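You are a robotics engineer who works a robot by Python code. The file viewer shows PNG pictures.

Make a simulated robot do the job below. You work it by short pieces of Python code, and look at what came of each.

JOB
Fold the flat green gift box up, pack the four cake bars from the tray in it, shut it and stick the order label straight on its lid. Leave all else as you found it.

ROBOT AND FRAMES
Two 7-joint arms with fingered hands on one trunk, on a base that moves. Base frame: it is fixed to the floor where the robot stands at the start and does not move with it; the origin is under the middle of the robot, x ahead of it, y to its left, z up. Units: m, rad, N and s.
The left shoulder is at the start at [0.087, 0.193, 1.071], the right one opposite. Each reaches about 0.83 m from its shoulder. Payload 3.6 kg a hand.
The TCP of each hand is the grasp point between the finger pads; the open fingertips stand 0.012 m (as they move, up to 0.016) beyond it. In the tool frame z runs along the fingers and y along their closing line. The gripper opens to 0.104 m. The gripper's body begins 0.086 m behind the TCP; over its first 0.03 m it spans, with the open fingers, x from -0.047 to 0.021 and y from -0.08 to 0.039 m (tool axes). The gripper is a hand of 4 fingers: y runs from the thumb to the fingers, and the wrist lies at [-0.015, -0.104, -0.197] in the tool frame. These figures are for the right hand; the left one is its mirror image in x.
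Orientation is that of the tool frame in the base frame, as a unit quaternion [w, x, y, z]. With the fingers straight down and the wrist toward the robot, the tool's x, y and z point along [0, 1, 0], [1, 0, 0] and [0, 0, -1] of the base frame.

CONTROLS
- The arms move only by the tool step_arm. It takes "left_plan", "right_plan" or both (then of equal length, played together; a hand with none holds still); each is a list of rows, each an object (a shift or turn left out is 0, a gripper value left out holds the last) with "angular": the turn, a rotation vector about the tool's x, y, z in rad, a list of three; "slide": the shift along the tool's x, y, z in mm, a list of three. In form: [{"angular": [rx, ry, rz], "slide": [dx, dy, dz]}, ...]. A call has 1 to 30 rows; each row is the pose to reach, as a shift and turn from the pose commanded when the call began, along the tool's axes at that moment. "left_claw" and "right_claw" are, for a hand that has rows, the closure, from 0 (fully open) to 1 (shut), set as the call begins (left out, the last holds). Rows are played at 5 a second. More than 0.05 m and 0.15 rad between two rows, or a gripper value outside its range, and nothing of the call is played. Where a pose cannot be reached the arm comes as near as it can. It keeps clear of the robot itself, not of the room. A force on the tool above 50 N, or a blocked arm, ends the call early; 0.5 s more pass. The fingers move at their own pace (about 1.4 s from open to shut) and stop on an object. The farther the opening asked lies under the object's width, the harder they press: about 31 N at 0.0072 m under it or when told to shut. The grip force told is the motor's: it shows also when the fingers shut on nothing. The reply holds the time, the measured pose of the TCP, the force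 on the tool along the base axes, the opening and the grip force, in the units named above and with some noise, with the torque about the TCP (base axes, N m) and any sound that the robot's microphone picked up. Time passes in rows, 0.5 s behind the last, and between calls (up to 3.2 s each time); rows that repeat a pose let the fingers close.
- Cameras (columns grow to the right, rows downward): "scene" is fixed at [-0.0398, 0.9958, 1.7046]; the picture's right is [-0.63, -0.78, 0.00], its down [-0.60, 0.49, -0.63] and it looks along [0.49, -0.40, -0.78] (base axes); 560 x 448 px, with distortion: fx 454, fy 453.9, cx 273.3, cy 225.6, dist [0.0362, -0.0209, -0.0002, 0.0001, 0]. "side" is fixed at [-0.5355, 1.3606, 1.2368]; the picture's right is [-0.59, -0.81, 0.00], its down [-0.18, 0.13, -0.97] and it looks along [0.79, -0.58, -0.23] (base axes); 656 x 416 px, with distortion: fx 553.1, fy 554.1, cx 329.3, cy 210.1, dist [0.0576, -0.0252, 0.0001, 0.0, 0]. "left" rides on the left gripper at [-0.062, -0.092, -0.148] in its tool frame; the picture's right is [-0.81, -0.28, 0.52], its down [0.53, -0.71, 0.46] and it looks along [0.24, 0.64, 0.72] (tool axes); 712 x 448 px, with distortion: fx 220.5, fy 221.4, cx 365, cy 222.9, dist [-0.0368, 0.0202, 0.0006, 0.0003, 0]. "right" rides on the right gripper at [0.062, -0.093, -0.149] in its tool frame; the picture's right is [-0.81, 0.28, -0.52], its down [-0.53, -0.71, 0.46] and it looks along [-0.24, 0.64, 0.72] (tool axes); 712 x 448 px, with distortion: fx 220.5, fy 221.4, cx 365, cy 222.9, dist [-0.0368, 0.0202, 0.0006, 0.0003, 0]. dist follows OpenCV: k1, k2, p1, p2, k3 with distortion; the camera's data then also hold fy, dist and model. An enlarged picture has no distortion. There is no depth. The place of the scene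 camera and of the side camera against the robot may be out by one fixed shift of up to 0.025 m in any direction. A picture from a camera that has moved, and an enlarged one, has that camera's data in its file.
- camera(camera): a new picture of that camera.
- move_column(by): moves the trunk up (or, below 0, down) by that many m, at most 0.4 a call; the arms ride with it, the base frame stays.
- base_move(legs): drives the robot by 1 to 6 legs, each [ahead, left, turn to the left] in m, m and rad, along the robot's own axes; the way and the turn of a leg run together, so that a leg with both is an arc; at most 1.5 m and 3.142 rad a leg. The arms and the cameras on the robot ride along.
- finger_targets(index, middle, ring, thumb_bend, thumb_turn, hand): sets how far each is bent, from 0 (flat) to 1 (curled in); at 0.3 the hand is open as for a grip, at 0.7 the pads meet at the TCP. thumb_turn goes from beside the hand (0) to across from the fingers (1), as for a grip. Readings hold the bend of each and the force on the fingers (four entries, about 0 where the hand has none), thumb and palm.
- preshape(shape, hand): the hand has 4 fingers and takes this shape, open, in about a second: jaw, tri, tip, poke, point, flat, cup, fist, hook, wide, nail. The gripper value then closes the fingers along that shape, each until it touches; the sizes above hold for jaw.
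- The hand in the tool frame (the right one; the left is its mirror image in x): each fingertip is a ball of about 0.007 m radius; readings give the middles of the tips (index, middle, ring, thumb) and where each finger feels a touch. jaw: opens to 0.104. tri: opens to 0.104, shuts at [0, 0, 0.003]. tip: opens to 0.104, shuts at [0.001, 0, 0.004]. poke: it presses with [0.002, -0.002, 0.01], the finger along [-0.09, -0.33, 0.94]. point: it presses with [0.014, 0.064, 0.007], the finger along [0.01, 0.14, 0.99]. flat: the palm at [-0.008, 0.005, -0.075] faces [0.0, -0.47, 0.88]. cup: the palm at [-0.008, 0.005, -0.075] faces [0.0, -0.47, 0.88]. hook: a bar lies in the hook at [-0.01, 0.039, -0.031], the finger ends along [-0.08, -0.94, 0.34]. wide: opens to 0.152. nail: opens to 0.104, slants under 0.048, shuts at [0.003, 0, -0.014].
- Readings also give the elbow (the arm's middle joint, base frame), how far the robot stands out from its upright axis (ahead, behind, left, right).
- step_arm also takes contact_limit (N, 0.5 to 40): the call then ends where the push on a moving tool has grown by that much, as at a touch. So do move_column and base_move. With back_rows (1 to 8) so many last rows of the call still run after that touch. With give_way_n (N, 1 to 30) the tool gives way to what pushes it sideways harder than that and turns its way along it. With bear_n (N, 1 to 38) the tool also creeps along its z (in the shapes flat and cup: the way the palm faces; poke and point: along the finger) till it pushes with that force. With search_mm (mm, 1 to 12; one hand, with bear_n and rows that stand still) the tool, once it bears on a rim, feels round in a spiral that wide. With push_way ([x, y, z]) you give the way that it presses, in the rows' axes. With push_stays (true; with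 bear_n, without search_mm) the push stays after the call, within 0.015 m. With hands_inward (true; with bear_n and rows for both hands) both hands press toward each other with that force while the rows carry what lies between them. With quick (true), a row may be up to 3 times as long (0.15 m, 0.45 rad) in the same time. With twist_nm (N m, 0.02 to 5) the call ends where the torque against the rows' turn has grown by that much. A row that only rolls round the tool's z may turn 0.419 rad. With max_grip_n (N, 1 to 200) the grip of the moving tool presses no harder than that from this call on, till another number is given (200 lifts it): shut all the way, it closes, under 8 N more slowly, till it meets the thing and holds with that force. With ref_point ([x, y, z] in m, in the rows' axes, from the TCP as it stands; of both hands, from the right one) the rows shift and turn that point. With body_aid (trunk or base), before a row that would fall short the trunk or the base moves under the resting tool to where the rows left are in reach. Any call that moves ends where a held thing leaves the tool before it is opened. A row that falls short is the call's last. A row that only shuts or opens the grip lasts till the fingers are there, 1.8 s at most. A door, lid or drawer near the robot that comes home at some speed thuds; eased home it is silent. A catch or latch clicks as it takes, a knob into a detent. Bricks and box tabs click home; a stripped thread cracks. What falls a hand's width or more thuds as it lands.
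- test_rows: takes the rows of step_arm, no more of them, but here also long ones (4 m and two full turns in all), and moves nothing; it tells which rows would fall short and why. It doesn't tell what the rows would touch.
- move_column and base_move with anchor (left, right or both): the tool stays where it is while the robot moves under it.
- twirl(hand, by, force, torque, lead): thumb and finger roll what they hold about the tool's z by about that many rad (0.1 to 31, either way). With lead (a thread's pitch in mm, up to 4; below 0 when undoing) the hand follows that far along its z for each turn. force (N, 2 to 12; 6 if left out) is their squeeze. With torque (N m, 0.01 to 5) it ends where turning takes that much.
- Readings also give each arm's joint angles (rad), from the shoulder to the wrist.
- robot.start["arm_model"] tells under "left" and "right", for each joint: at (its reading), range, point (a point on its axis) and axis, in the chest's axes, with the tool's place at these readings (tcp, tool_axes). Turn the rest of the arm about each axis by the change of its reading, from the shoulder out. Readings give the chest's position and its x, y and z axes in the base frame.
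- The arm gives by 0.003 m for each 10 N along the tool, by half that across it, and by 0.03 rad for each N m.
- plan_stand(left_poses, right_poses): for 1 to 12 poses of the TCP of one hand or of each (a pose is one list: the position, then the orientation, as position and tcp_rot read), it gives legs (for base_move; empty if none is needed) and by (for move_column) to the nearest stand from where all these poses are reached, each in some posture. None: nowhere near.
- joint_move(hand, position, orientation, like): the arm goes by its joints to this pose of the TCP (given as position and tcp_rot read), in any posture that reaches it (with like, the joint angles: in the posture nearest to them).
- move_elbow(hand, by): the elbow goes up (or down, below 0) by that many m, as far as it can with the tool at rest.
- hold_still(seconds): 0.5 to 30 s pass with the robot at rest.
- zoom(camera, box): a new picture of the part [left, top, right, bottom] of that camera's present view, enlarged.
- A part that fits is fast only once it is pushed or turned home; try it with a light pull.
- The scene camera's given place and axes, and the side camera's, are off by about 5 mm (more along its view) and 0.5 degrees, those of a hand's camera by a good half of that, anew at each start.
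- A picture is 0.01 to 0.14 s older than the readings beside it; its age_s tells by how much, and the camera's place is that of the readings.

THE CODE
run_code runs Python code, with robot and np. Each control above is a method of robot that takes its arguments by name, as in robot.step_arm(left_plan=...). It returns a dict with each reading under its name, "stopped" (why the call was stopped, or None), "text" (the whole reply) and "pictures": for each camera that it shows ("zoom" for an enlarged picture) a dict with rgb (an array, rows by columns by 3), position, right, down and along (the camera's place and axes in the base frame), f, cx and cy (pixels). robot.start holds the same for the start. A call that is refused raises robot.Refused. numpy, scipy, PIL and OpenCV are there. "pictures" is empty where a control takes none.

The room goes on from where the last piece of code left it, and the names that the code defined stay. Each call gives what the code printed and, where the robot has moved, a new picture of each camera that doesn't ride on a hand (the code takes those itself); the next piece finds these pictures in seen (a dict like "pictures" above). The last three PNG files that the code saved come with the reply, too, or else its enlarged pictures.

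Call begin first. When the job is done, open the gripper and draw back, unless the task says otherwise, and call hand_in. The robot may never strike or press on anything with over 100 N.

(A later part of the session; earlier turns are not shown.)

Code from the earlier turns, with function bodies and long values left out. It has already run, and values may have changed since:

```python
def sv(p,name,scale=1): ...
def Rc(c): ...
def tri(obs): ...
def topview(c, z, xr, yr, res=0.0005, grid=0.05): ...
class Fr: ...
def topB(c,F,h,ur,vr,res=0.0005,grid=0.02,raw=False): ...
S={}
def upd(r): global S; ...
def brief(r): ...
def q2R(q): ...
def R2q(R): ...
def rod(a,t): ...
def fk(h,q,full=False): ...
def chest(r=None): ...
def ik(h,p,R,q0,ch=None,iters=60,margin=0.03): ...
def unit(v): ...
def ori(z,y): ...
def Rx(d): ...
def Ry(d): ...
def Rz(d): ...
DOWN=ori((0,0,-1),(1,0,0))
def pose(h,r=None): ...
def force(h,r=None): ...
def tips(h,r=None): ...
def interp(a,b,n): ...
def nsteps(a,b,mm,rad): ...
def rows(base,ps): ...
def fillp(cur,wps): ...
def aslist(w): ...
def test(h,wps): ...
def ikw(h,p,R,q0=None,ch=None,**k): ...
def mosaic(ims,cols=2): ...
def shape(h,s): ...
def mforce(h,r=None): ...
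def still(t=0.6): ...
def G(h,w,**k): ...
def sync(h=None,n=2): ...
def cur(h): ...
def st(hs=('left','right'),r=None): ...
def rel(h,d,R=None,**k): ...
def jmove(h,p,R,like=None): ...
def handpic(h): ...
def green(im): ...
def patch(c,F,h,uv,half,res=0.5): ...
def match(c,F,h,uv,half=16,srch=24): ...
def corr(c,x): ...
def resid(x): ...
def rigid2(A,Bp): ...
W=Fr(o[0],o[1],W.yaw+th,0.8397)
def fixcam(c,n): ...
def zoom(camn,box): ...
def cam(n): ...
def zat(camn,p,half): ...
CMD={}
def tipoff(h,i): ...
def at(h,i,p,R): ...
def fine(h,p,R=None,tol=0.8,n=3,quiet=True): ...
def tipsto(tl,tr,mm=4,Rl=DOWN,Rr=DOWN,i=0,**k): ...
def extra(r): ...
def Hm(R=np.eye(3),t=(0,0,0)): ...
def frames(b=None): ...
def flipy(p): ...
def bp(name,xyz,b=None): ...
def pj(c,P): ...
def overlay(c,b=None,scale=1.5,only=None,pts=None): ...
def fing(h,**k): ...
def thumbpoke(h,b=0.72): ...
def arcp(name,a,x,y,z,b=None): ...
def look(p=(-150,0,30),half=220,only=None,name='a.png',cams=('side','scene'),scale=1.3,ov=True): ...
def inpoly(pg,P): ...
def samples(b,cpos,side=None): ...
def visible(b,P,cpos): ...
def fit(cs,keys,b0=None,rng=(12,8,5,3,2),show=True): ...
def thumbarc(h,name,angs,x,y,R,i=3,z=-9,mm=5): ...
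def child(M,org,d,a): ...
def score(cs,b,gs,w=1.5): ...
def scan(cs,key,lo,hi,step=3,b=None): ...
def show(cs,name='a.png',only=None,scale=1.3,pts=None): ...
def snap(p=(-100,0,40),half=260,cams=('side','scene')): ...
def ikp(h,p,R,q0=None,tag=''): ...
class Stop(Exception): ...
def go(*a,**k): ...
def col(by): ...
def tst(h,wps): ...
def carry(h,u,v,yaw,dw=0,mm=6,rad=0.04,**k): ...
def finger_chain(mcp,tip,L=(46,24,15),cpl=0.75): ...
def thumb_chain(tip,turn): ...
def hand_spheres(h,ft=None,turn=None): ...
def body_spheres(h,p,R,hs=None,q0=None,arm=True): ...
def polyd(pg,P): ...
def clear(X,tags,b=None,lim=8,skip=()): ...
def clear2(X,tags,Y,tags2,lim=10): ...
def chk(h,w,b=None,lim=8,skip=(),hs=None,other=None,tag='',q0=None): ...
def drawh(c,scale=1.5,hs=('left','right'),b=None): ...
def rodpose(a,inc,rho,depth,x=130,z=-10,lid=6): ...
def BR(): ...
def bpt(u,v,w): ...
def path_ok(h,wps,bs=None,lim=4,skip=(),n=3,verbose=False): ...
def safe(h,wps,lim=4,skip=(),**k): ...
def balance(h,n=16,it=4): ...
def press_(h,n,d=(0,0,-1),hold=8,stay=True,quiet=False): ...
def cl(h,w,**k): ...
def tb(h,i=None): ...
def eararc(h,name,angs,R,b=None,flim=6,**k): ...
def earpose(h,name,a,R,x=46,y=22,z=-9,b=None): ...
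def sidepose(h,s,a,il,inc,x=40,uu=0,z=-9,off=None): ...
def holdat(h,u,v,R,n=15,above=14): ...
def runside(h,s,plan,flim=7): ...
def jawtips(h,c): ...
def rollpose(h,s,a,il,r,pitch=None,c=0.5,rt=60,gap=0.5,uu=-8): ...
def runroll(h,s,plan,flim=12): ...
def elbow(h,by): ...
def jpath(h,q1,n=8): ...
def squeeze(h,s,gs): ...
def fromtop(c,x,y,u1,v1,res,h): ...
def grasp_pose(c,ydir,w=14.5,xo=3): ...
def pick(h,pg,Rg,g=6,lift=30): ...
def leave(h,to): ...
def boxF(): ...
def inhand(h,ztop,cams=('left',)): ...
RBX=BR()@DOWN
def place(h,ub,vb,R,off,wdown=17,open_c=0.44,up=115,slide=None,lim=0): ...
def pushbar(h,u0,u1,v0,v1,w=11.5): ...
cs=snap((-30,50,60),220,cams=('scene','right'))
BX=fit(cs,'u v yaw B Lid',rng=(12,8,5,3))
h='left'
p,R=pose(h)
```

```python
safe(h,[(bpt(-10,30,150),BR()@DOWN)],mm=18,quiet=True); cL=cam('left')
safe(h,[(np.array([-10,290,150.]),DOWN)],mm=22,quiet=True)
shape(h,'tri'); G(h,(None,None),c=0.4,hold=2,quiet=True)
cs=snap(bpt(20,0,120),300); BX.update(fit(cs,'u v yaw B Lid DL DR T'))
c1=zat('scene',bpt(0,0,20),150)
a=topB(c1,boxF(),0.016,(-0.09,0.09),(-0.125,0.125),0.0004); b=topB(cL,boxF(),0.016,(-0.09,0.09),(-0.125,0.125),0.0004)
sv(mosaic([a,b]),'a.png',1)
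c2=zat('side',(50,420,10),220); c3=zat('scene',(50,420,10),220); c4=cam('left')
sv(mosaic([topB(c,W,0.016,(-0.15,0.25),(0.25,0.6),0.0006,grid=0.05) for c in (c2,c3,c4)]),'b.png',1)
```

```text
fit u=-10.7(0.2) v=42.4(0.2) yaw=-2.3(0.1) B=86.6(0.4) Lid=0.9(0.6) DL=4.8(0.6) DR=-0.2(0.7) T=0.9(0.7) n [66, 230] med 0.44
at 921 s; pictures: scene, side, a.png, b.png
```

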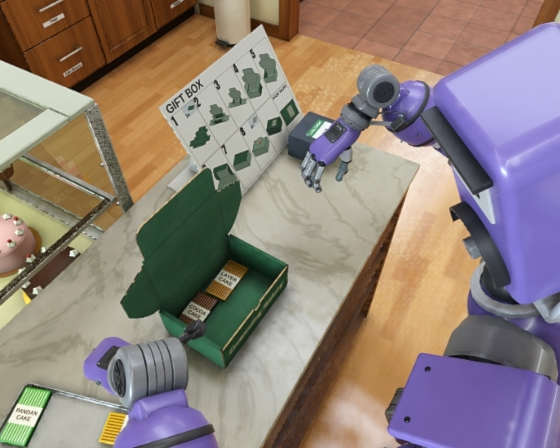

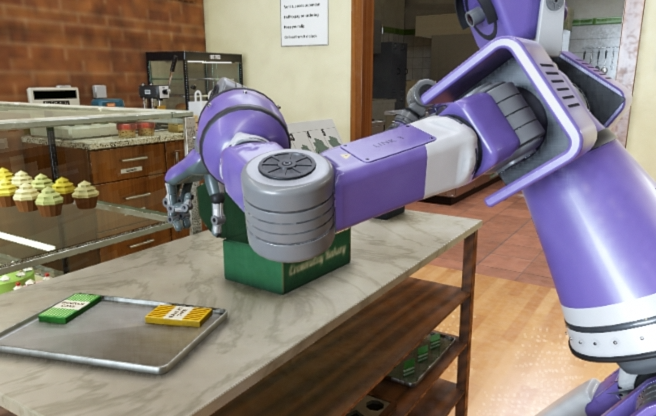

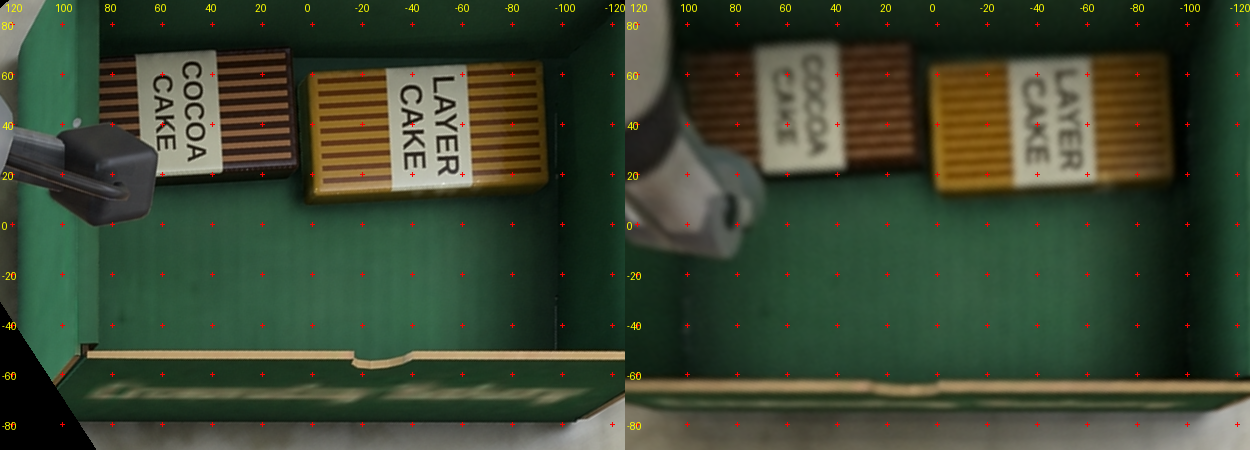

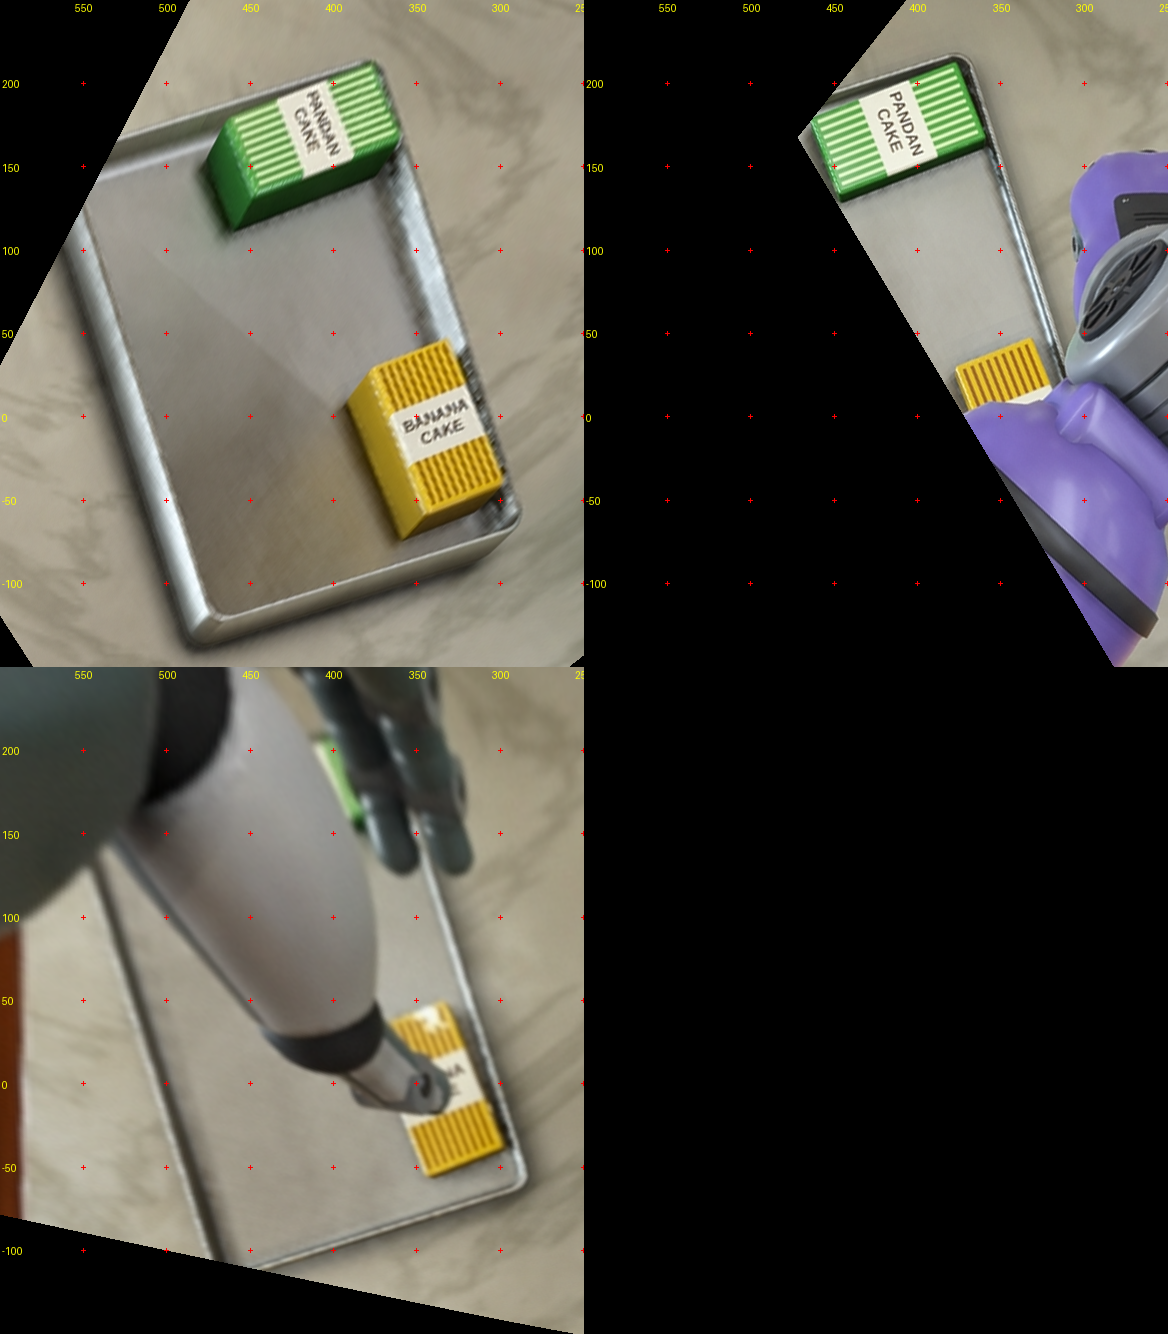

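```python
h='left'
G(h,(None,None),c=0.85,hold=6,quiet=True,max_grip_n=6); print(np.array(S['left_fingertips'])*1000)
Rb=Rz(0)@DOWN
cB=np.array([-5,338,0.])
safe(h,[(cB+[0,0,60],Rb)],mm=20,quiet=True); fine(h,cB+[0,0,36],Rb)
r=G(h,(cB+[0,0,20],Rb),mm=2,contact_limit=1.5,quiet=True); still(0.5); st(h); print(tips(h).round(1), r['stopped'])
```

```text
[[ -8.   15.    3.7]
 [  9.   13.8   4.2]
 [ 25.1  -7.8 -55. ]
 [ -0.1 -15.3   2.6]]
  >> stopped in row 6 (left hand): the force on the tool changed by as much as was asked; the commanded pose now lies on the row's line, as far along as th
L p[ -5.8 338.2  29.2] z[-0.  0. -1.] y[ 1.  0. -0.] F[0.  0.7 0.2] op 15.2 g 0.0 ff[0.2, 0.0, 0.0, 0.0, 0.0, 0.0] q[ 1.18  1.26 -0.83  1.9   0.92 -1.    0.68]
[[  9.6 330.   25.1]
 [  8.  347.2  25. ]
 [-13.5 363.2  84.3]
 [-21.1 337.8  26.4]] stopped in row 6 (left hand): the force on the tool changed by as much as was asked; the commanded pose now lies on the row's line, as far along as the tool got
at 929 s; pictures: scene, side
```

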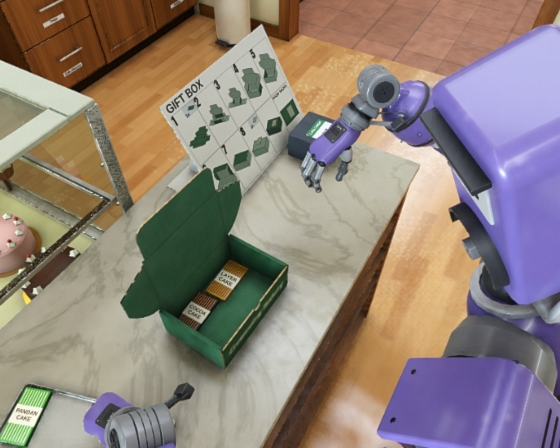

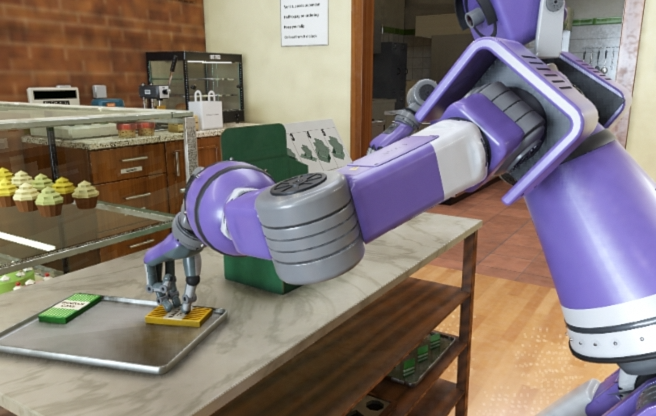

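```python
press_(h,3,hold=5,quiet=True); print(S['left_finger forces'],pose(h)[0].round(1))
p,R=pose(h); CMD[h]=(p,R)
r=G(h,(p+[5,24,0],R),mm=3,bear_n=3,hold=1); print(S['left_finger forces'],force(h))
sv(mosaic([zat('side',(0,360,10),130)['rgb'],cam('left')['rgb']]),'a.png',1)
```

```text
[1.5, 0.1, 0.0, 0.1, 1.3, 0.0] [ -5.7 338.5  29. ]
L p[  0.2 363.6  27.4] z[-0.  0. -1.] y[ 1.  0. -0.] F[0.8 0.2 1.5] op 17.0 g 0.1 ff[0.0, 0.0, 0.0, 0.0, 2.3, 0.0] q[ 1.17  1.29 -0.82  1.83  0.98 -0.95  0.59]
[0.0, 0.0, 0.0, 0.0, 2.3, 0.0] [0.83173268 0.21959222 1.5       ]
at 934 s; pictures: scene, side, a.png
```

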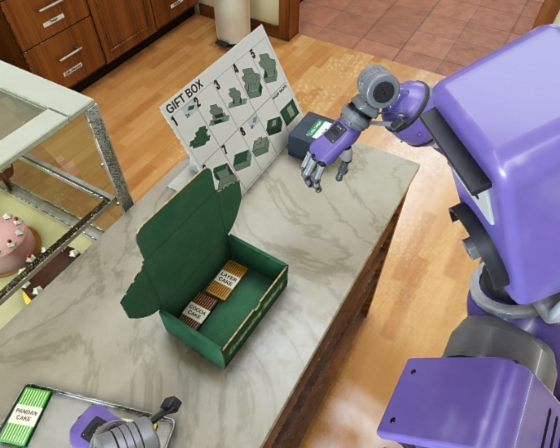

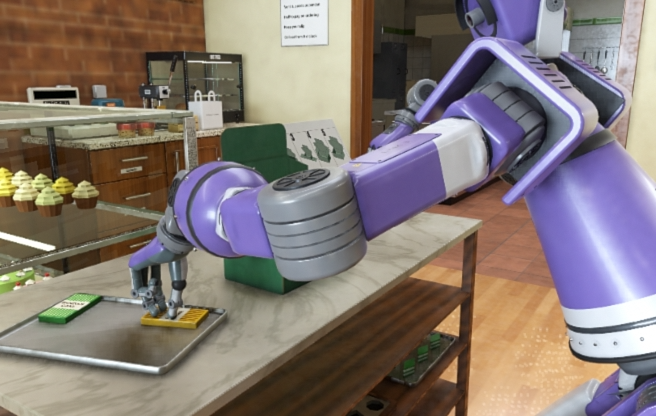

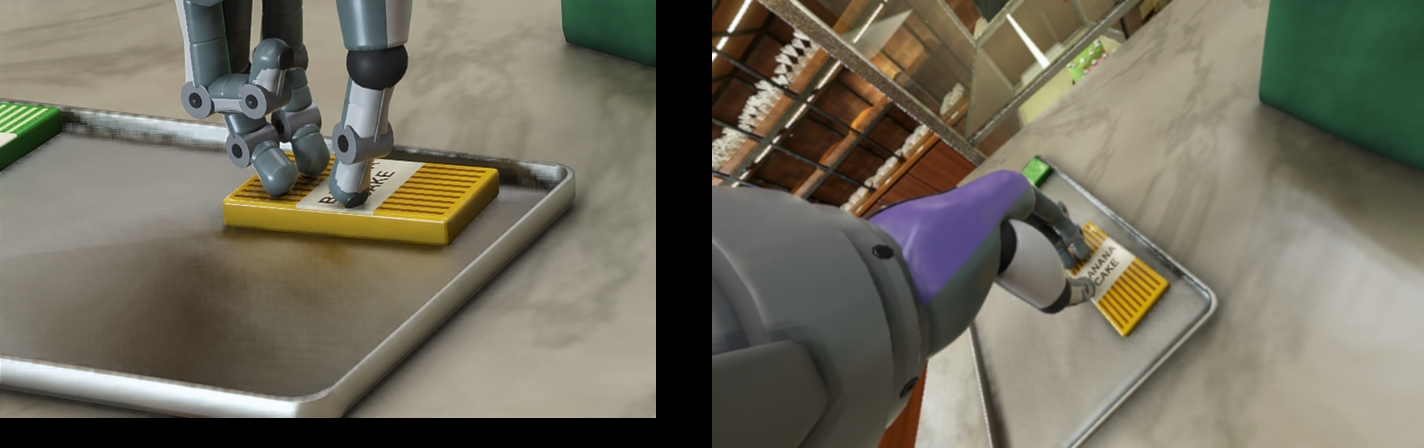

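```python
p,R=pose(h); cl(h,(p+[0,0,25],R),mm=8); G(h,(np.array([-10,270,150.]),DOWN),mm=20,c=0.4,quiet=True,hold=1)
c2=zat('side',(20,380,10),170); c3=zat('scene',(50,420,10),220); c4=cam('left')
sv(mosaic([topB(c,W,0.0175,(-0.1,0.1),(0.26,0.46),0.0004,grid=0.02) for c in (c2,c4)]),'b.png',1)
```

```text
at 937 s; pictures: scene, side, b.png
```

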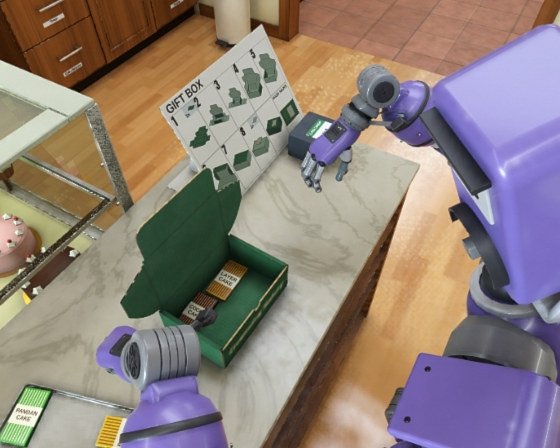

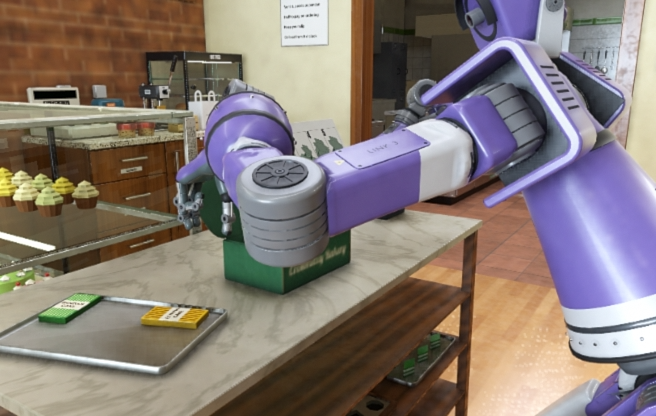

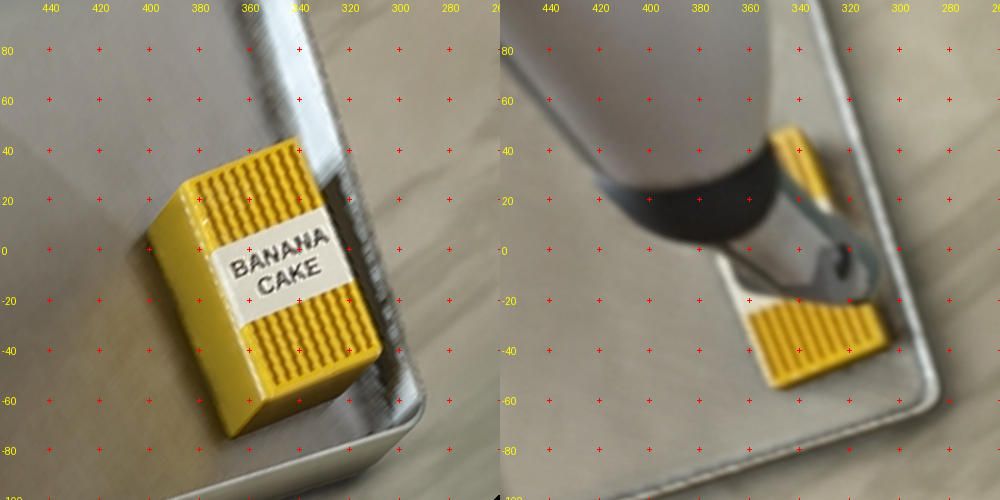

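```python
G(h,(None,None),c=0.0,hold=4,quiet=True); print(np.array(S['left_fingertips'])*1000)
cB=(-3.5,346); pg,Rg=grasp_pose(cB,(0.922,0.386),w=14.5,xo=0)
chk(h,(pg,Rg),lim=10,skip=('tray','counter'))
for yaw in (35,48,60):
    chk(h,(np.array([20,420,14.5]),Rz(yaw)@DOWN),lim=10,skip=('tray','counter'),tag=str(yaw))
for yaw in (-30,-42,-55,-67):
    chk(h,(np.array([20,420,14.5]),Rz(yaw)@DOWN),lim=10,skip=('tray','counter'),tag=str(yaw))
print(tst(h,[(pg+[0,0,60],Rg),(pg,Rg),(pg+[0,0,30],Rg),(np.array([20,420,45]),Rz(48)@DOWN),(np.array([20,420,14]),Rz(48)@DOWN),(np.array([20,420,60]),Rz(-42)@DOWN),(np.array([20,420,14]),Rz(-42)@DOWN)]))
```

```text
[[ -7.4  54.5   3.9]
 [  8.9  59.1   3.9]
 [ 25.1  -7.8 -55. ]
 [ -0.4 -59.3   1.6]]
 l [ -4. 346.  14.]  {}
35 l [ 20. 420.  14.]  {}
48 l [ 20. 420.  14.]  {}
60 l [ 20. 420.  14.]  {}
-30 l [ 20. 420.  14.]  {}
-42 l [ 20. 420.  14.]  {}
-55 l [ 20. 420.  14.]  {}
-67 l [ 20. 420.  14.]  {}
True
at 939 s; pictures: scene, side
```

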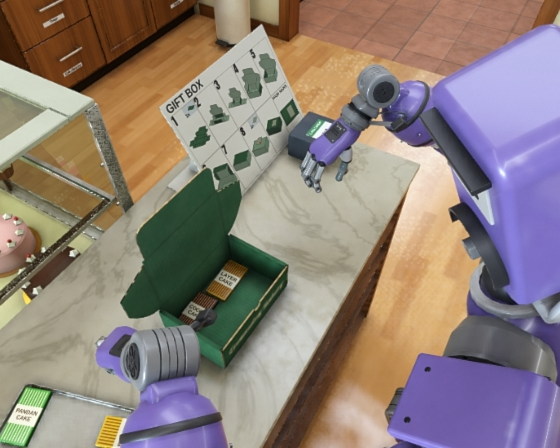

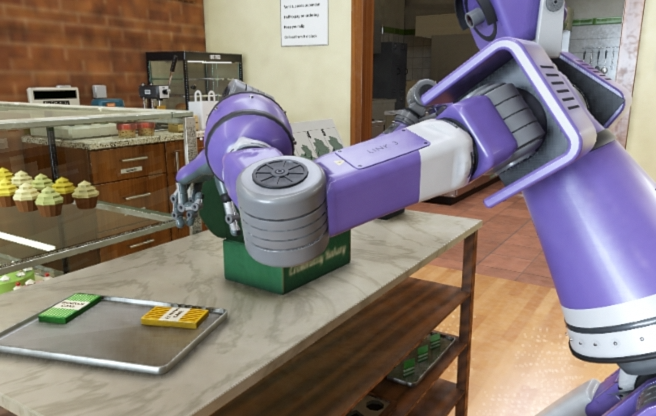

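```python
safe(h,[(pg+[0,0,90],Rg),(pg+[0,0,26],Rg)],mm=16,quiet=True,hold=1,skip=('tray',),lim=2); fine(h,pg+[0,0,22],Rg); print(np.array(S['left_fingertips'])*1000, pose(h)[0])
sv(inhand(h,pose(h)[0][2]-17.5,('left','side')),'a.png',1)
```

```text
[[ -7.4  54.5   3.9]
 [  8.9  59.1   3.9]
 [ 25.1  -7.8 -55. ]
 [ -0.4 -59.3   1.6]] [ -3.05440246 345.41362339  36.5       ]
at 942 s; pictures: scene, side, a.png
```

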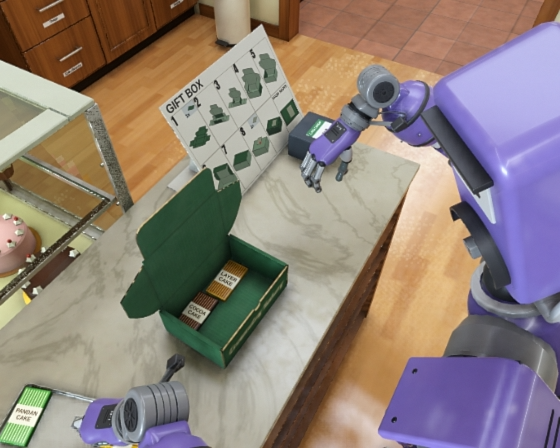

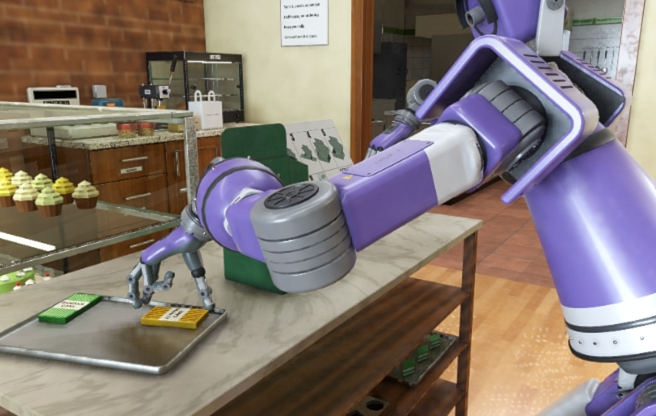

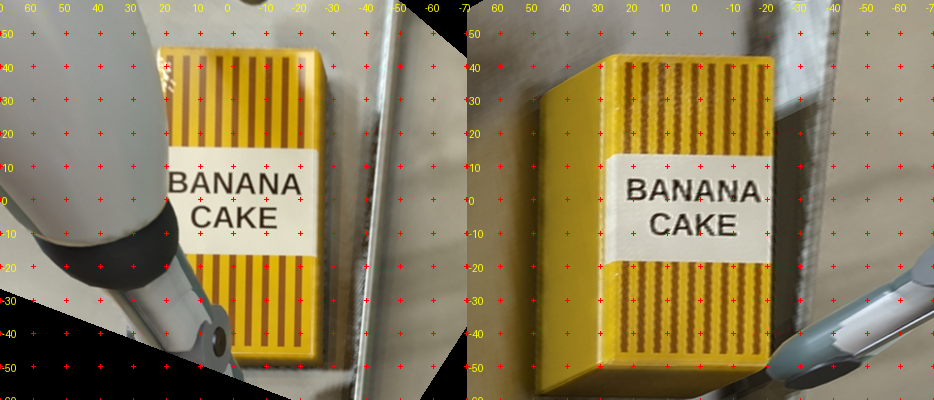

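```python
pg2=pg+Rg[:,1]*2.0
pick(h,pg2,Rg,g=6,lift=25); print(S['left_opening'],S['left_finger forces'])
sv(inhand(h,-1.5,('left','side')),'a.png',1)
```

```text
>> stopped in row 13 (left hand): the force on the tool changed by as much as was asked; the commanded pose now lies on the row's line, as far along as t
down at [ -3.4 345.3  16.3] [0.0, 0.8, 0.0, 0.1, 0.0, 0.0] [None, [0.0119, 0.0621, 0.0122], None, None]
L p[ -4.4 346.6  17.1] z[-0. -0. -1.] y[ 0.92  0.39 -0.  ] F[ 0.2 -0.1  0.5] op 93.8 g 6.2 ff[2.0, 3.9, 0.1, 0.0, 5.7, 0.0] q[ 1.15  1.17 -0.82  1.92  0.66 -1.25  1.13]
[[-0.0093, 0.0466, 0.0011], [0.0093, 0.0469, 0.0044], None, [0.0001, -0.0478, 0.0011]]
L p[ -2.2 346.3  39.2] z[ 0.   -0.01 -1.  ] y[ 0.92  0.39 -0.  ] F[ 0.1  0.  -0.2] op 95.3 g 5.8 ff[1.5, 3.6, 0.1, 0.0, 4.8, 0.0] q[ 1.18  1.18 -0.79  1.94  0.7  -1.3   1.1 ]
[[-0.009, 0.0461, 0.001], [0.0088, 0.0469, 0.004], None, [0.0007, -0.049, 0.0014]]
0.0953 [1.5, 3.6, 0.1, 0.0, 4.8, 0.0]
at 952 s; pictures: scene, side, a.png
```

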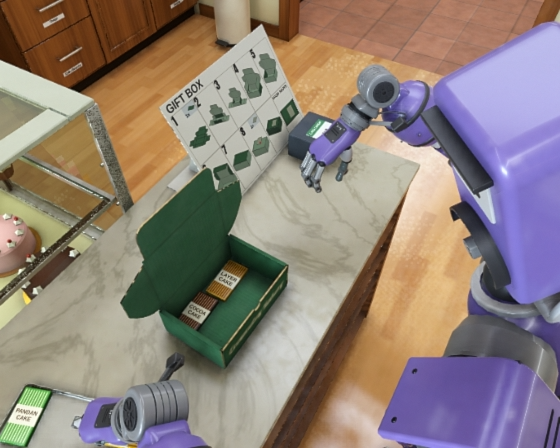

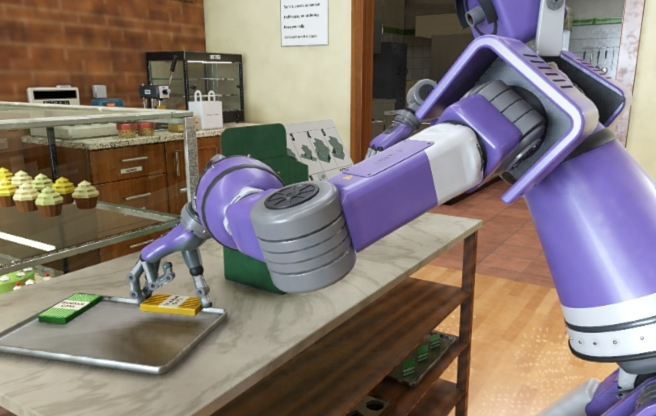

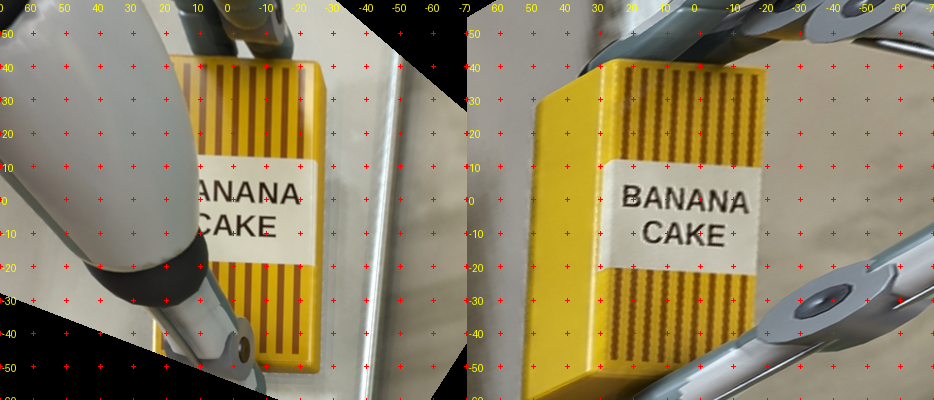

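```python
R1=Rz(55)@DOWN; p1=np.array([25,420,17.])
G(h,[(p1+[0,0,22],R1)],mm=10,rad=0.07,hold=1,quiet=True); fine(h,p1+[0,0,12],R1)
r=G(h,(p1+[0,0,-4],R1),mm=2,contact_limit=1.5,quiet=True); still(0.5); st(h)
G(h,(None,None),c=0.0,hold=5,quiet=True); print(S['left_opening'],S['left_finger forces'])
p,R=cur(h); G(h,(p+[0,0,35],R),mm=8,quiet=True)
cB=p[:2]+R[:2,1]*(-2)
pg,Rg=grasp_pose(cB,Rz(-35)[:2,0],w=15.5,xo=0)
G(h,(pg+[0,0,40],Rg),c=0.35,rad=0.12,hold=1,quiet=True); fine(h,pg+[0,0,22],Rg); print(np.array(S['left_fingertips'])*1000, pose(h)[0])
sv(inhand(h,pose(h)[0][2]-17.5,('left','side')),'a.png',1)
```

```text
>> stopped in row 8 (left hand): the force on the tool changed by as much as was asked; the commanded pose now lies on the row's line, as far along as th
L p[ 24.  420.6  16.9] z[-0.    0.01 -1.  ] y[0.57 0.82 0.01] F[-0.2  0.4  0.7] op 93.4 g 5.7 ff[1.9, 3.7, 0.0, 0.0, 5.5, 0.0] q[ 1.23  1.02 -0.77  1.64  0.53 -1.54  1.4 ]
0.1022 [0.3, 0.0, 0.0, 0.0, 0.0, 0.1]
[[ -9.1  41.1   4.1]
 [  8.6  40.5   4.2]
 [ 25.5  -6.9 -56.6]
 [ -0.2 -41.5   3.2]] [ 21.28917154 418.42465273  37.7       ]
at 968 s; pictures: scene, side, a.png
```

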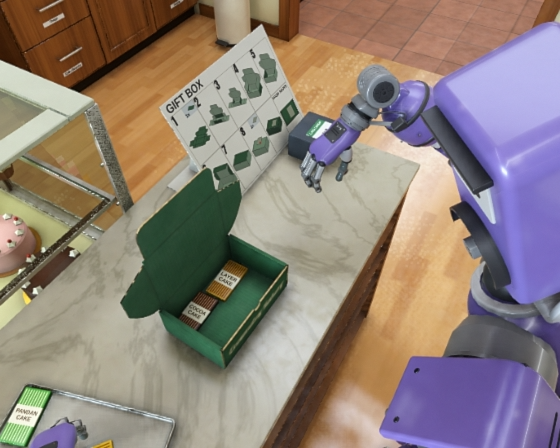

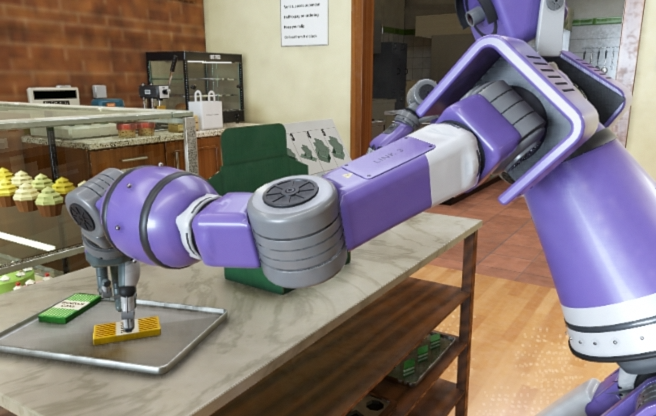

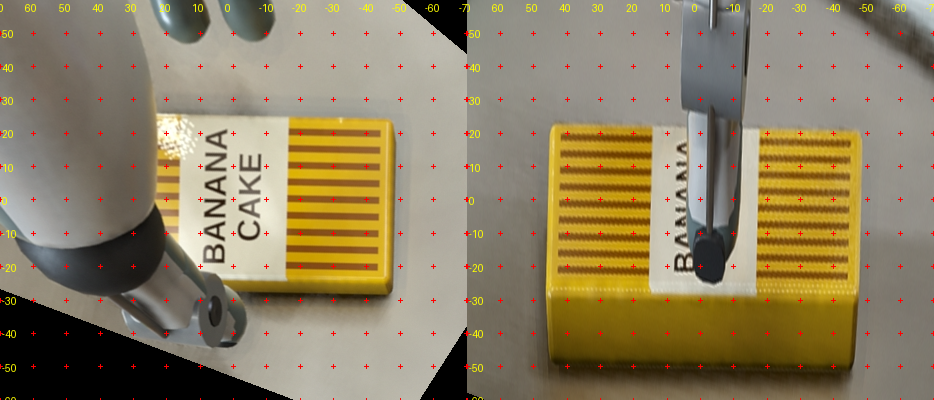

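```python
pick(h,pg+Rg[:,1]*(-0.5)+[0,0,1.0],Rg,g=6,lift=30); print(S['left_opening'],S['left_finger forces'],np.array(S['left_fingertips'])*1000)
sv(inhand(h,-0.5,('left','side')),'a.png',1)
for ub in (-14,-18,-22,-26):
    for t in (0,4,8):
        chk(h,(bpt(ub,-47,18),BR()@Ry(t)@DOWN),lim=10,skip=('floor','counter'),tag=f'{ub} {t}')
```

```text
>> stopped in row 13 (left hand): the force on the tool changed by as much as was asked; the commanded pose now lies on the row's line, as far along as t
down at [ 24.  418.6  17. ] [0.0, 1.0, 0.0, 0.0, 0.1, 0.1] [None, [0.0126, 0.0411, 0.0114], None, None]
L p[ 25.4 419.6  19.1] z[-0.01 -0.   -1.  ] y[ 0.82 -0.57 -0.  ] F[0.1 0.  0. ] op 43.8 g 6.4 ff[2.8, 2.9, 0.0, 0.1, 5.9, 0.1] q[ 1.21  1.12 -0.66  1.27  1.63 -1.06 -0.72]
[[-0.0095, 0.023, 0.005], [0.0089, 0.0244, 0.0039], None, [0.0003, -0.0272, 0.0025]]
L p[ 23.5 418.8  46.5] z[-0.01 -0.   -1.  ] y[ 0.82 -0.57 -0.  ] F[ 0.1 -0.4 -0.2] op 44.4 g 6.9 ff[3.1, 3.2, 0.0, 0.0, 6.3, 0.1] q[ 1.25  1.15 -0.65  1.31  1.63 -1.11 -0.68]
[[-0.0078, 0.0234, 0.004], [0.0089, 0.0241, 0.0043], None, [0.0011, -0.0268, 0.0028]]
0.0444 [3.1, 3.2, 0.0, 0.0, 6.3, 0.1] [[ -8.4  27.8   3.5]
 [  8.9  29.3   4.2]
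 [ 24.8  -3.8 -66.3]
 [  1.8 -31.4   3.1]]
-14 0 l [-27.  -4.  18.]  {'F': (2.9, 'thumb1')}
-14 4 l [-27.  -4.  18.]  {'F': (6.4, 'thumb1')}
-14 8 l [-27.  -4.  18.]  {}
-18 0 l [-31.  -4.  18.]  {'F': (-1.1, 'thumb1')}
-18 4 l [-31.  -4.  18.]  {'F': (2.4, 'thumb1')}
-18 8 l [-31.  -4.  18.]  {'F': (6.0, 'thumb1')}
-22 0 l [-35.  -4.  18.]  {'F': (-5.1, 'thumb1')}
-22 4 l [-35.  -4.  18.]  {'F': (-1.6, 'thumb1')}
-22 8 l [-35.  -4.  18.]  {'F': (2.0, 'thumb1')}
-26 0 l [-39.  -4.  18.]  {'F': (-9.1, 'thumb1')}
-26 4 l [-39.  -4.  18.]  {'F': (-5.6, 'thumb1')}
-26 8 l [-39.  -4.  18.]  {'F': (-2.0, 'thumb1')}
at 979 s; pictures: scene, side, a.png
```

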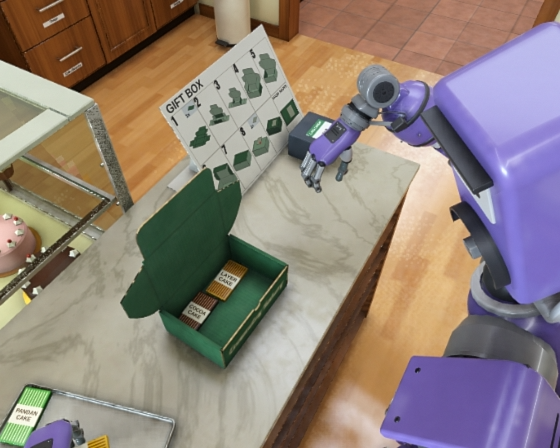

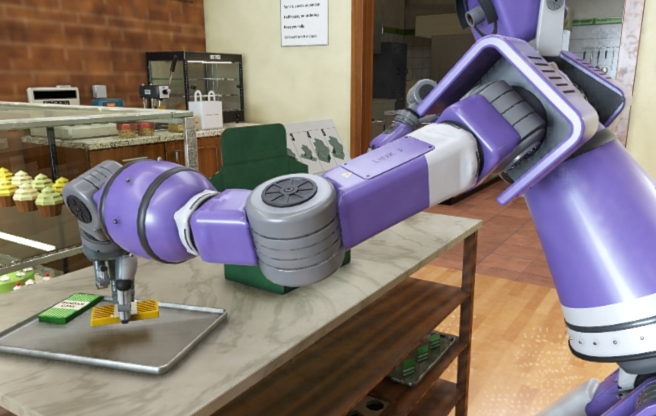

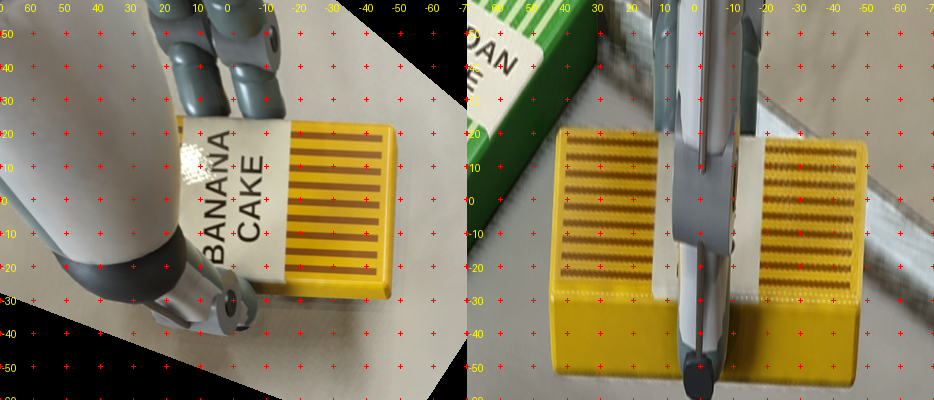

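```python
safe(h,[(np.array([0,380,140.]),Rz(-20)@DOWN),(bpt(-10,230,145),BR()@DOWN),(bpt(-15,-40,140),BR()@DOWN)],mm=16,quiet=True,hold=1,skip=('tray',))
Rp=BR()@Ry(10)@Rz(2)@DOWN
pt=bpt(-22,-47,21); 
safe(h,[(pt+[4,0,100],Rp),(pt+[0,0,30],Rp)],mm=12,quiet=True,hold=1,lim=0); fine(h,pt+[0,0,16],Rp); print(tb(h),S['left_finger forces'])
c4=cam('left'); c3=zat('scene',bpt(0,0,20),150)
sv(mosaic([topB(c4,boxF(),0.0175,(-0.09,0.09),(-0.125,0.125),0.0004),zat('left',bpt(0,-47,20),110)['rgb']]),'a.png',1)
```

```text
[[  5.1 -57.3  27.5]
 [  6.  -38.4  26.9]
 [-14.8 -23.3 102.1]
 [-53.8 -49.5  38.9]] [2.7, 3.1, 0.1, 0.1, 5.9, 0.1]
at 990 s; pictures: scene, side, a.png
```

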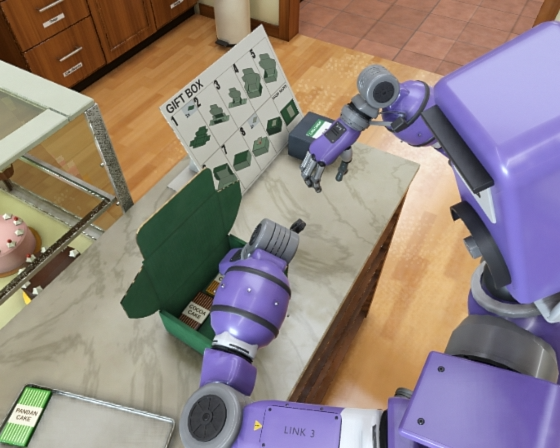

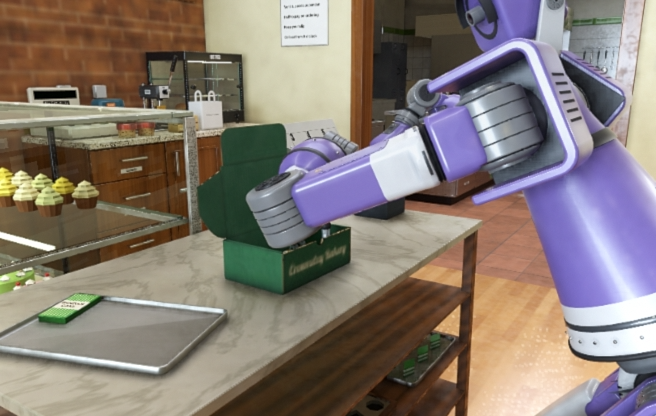

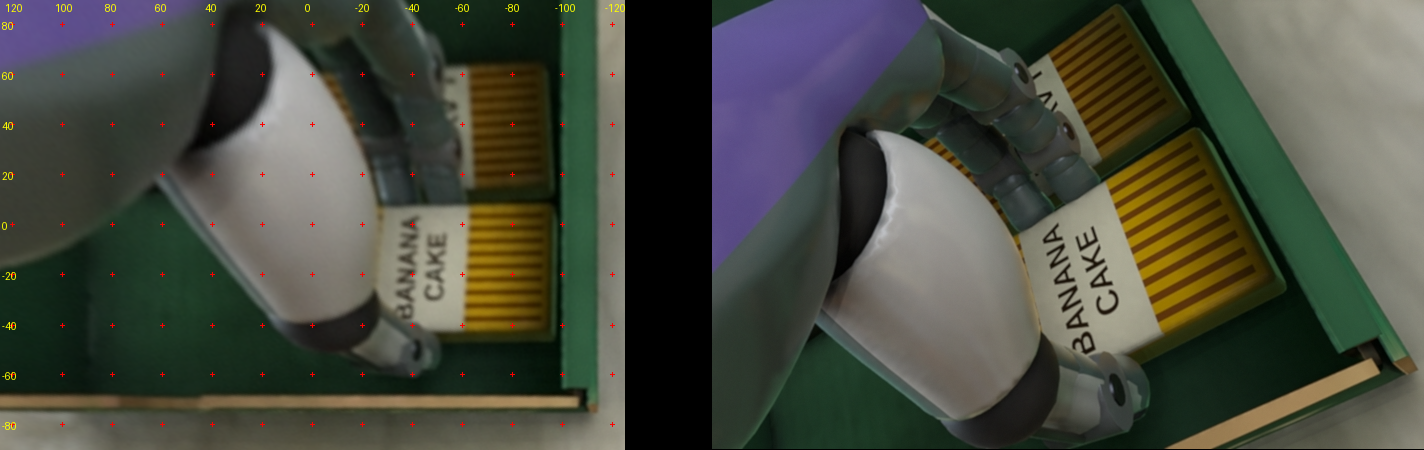

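```python
r=G(h,(pt+[0,0,-4],Rp),mm=2,contact_limit=2.0,quiet=True); still(0.5); print(tb(h),mforce(h).round(1),S['left_finger forces'],S['left_touch'],pose(h)[0])
```

```text
>> stopped in row 7 (left hand): the force on the tool changed by as much as was asked; the commanded pose now lies on the row's line, as far along as th
[[  3.6 -57.1  19.6]
 [  4.6 -38.1  19. ]
 [-16.2 -23.1  94.2]
 [-55.2 -49.2  31. ]] [-0.1 -0.  -0.3] [2.8, 3.6, 0.1, 0.1, 6.1, 0.0] [[-0.0089, 0.023, 0.0034], [0.0085, 0.0248, 0.0041], None, [0.0002, -0.0264, 0.0029]] [-35.86359562  -4.56017112  28.2       ]
at 992 s; pictures: scene, side
```

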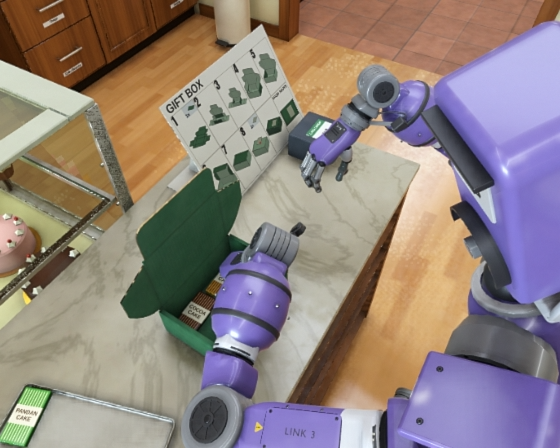

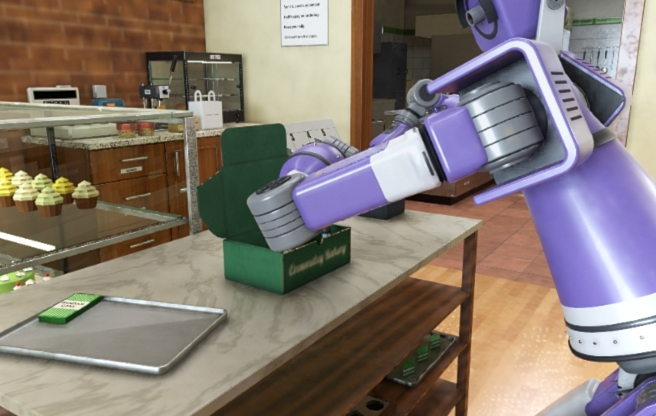

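```python
p,R=pose(h); cl(h,(p+BR()@[-3,0,0],Rp),mm=2,hold=1); print(tb(h).tolist(),S['left_finger forces'])
p,R=pose(h); r=cl(h,(p+[0,0,-11],Rp),mm=1.5,contact_limit=2.5,hold=0); still(0.5); print(tb(h).tolist(),mforce(h).round(1),S['left_finger forces'],S['left_touch'],pose(h)[0])
```

```text
[[3.5, -55.5, 19.3], [4.4, -36.6, 18.6], [-16.3, -21.5, 93.9], [-55.4, -47.8, 30.8]] [2.9, 3.3, 0.0, 0.1, 5.9, 0.0]
  >> stopped in row 4 (left hand): the force on the tool changed by as much as was asked; the commanded pose now lies on the row's line, as far along as th
[[2.1, -56.7, 17.0], [2.9, -37.7, 16.4], [-18.2, -23.2, 91.7], [-56.9, -49.1, 28.2]] [-0.5 -0.2  0.2] [2.8, 4.2, 0.0, 0.1, 6.1, 0.0] [[-0.0084, 0.0226, 0.0045], [0.009, 0.028, 0.004], None, [-0.0002, -0.0268, 0.0025]] [-37.46610902  -4.27390063  25.5       ]
at 994 s; pictures: scene, side
```

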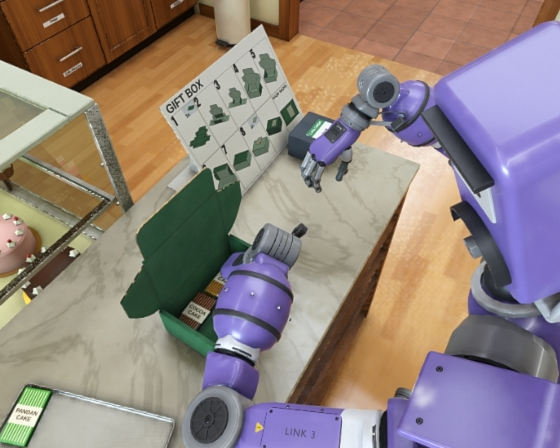

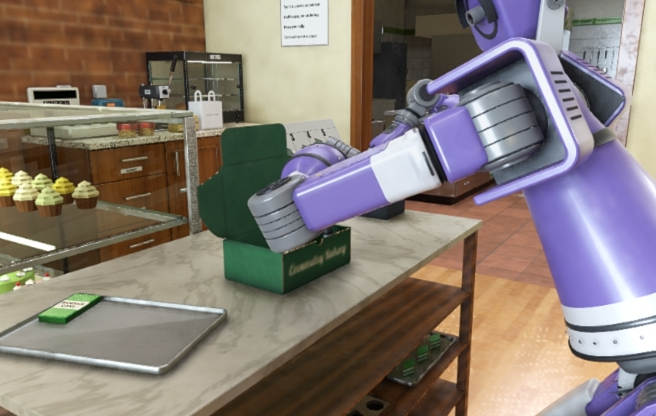

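```python
G(h,(None,None),c=0.47,hold=5,quiet=True); print('open',S[h+'_opening'],S[h+'_finger forces'],tb(h).tolist())
p,R=pose(h); cl(h,[(p+BR()@[2,0,18],R),(p+BR()@[8,0,50],R),(p+BR()@[8,0,120],R)],mm=10,hold=0)
G(h,(bpt(-10,30,150),BR()@DOWN),mm=18,quiet=True,hold=1); cL=cam('left')
safe(h,[(np.array([-10,290,150.]),DOWN)],mm=22,quiet=True)
cs=snap(bpt(20,0,120),300); BX.update(fit(cs,'u v yaw B Lid DL DR T'))
c1=zat('scene',bpt(0,0,20),150)
sv(mosaic([topB(c,boxF(),0.0175,(-0.09,0.09),(-0.125,0.125),0.0004) for c in (c1,cL)]),'a.png',1)
```

```text
open 0.0555 [0.0, 0.0, 0.0, 0.1, 0.3, 0.1] [[8.4, -55.2, 15.7], [7.4, -37.6, 15.7], [-17.9, -23.1, 91.7], [-62.2, -48.4, 29.2]]
fit u=-10.9(0.2) v=42.5(0.2) yaw=-2.3(0.1) B=86.5(0.4) Lid=1.0(0.6) DL=4.9(0.6) DR=-0.3(0.6) T=1.0(0.7) n [99, 233] med 0.46
at 1004 s; pictures: scene, side, a.png
```

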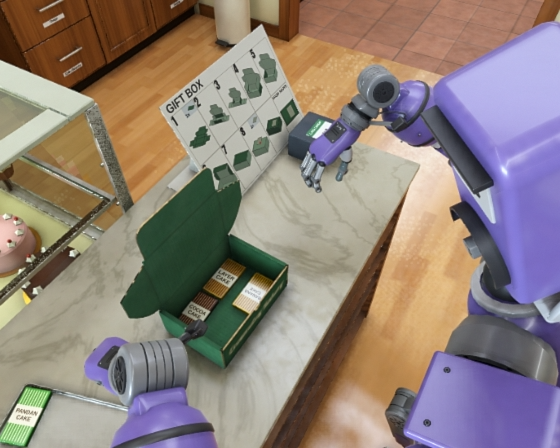

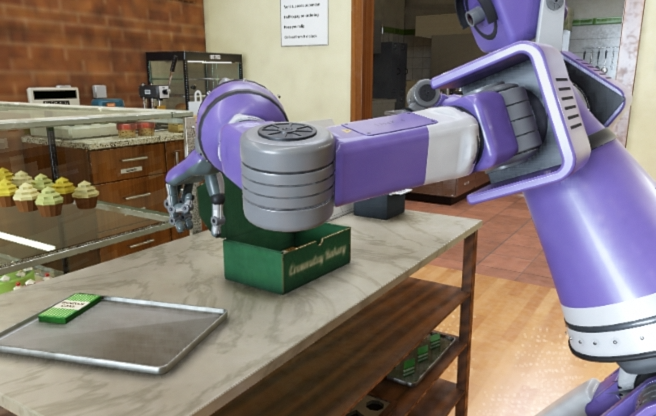

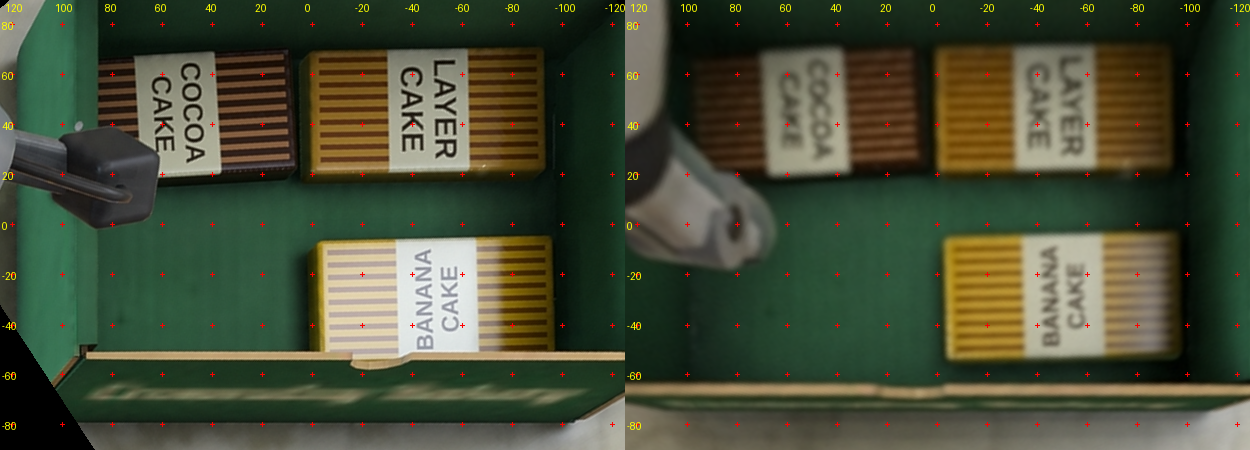

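```python
Rq=Rz(20)@DOWN
print(tst(h,[(np.array([150,410,60.]),Rq)]))
safe(h,[(np.array([130,380,120.]),Rq),(np.array([165,420,70.]),Rq)],mm=18,quiet=True,hold=1,skip=('tray',)); st(h)
c4=zat('left',(172,411,15),130); c3=zat('scene',(172,411,15),110); c2=zat('side',(172,411,15),110)
o=W.w(np.array([172.5,411.5,0])/1000); FP=Fr(o[0],o[1],W.yaw+np.radians(21.8),o[2])
sv(mosaic([topB(c,FP,0.017,(-0.06,0.06),(-0.08,0.08),0.0003,grid=0.01) for c in (c4,c3,c2)]+[c4['rgb']]),'a.png',1)
```

```text
True
L p[162.9 419.9  71.6] z[-0.  0. -1.] y[ 0.94  0.34 -0.  ] F[0.3 0.5 0. ] op 55.8 g 0.0 ff[0.0, 0.0, 0.0, 0.0, 0.1, 0.0] q[ 1.73  0.79 -1.08  0.93  0.94 -1.04  0.5 ]
at 1007 s; pictures: scene, side, a.png
```

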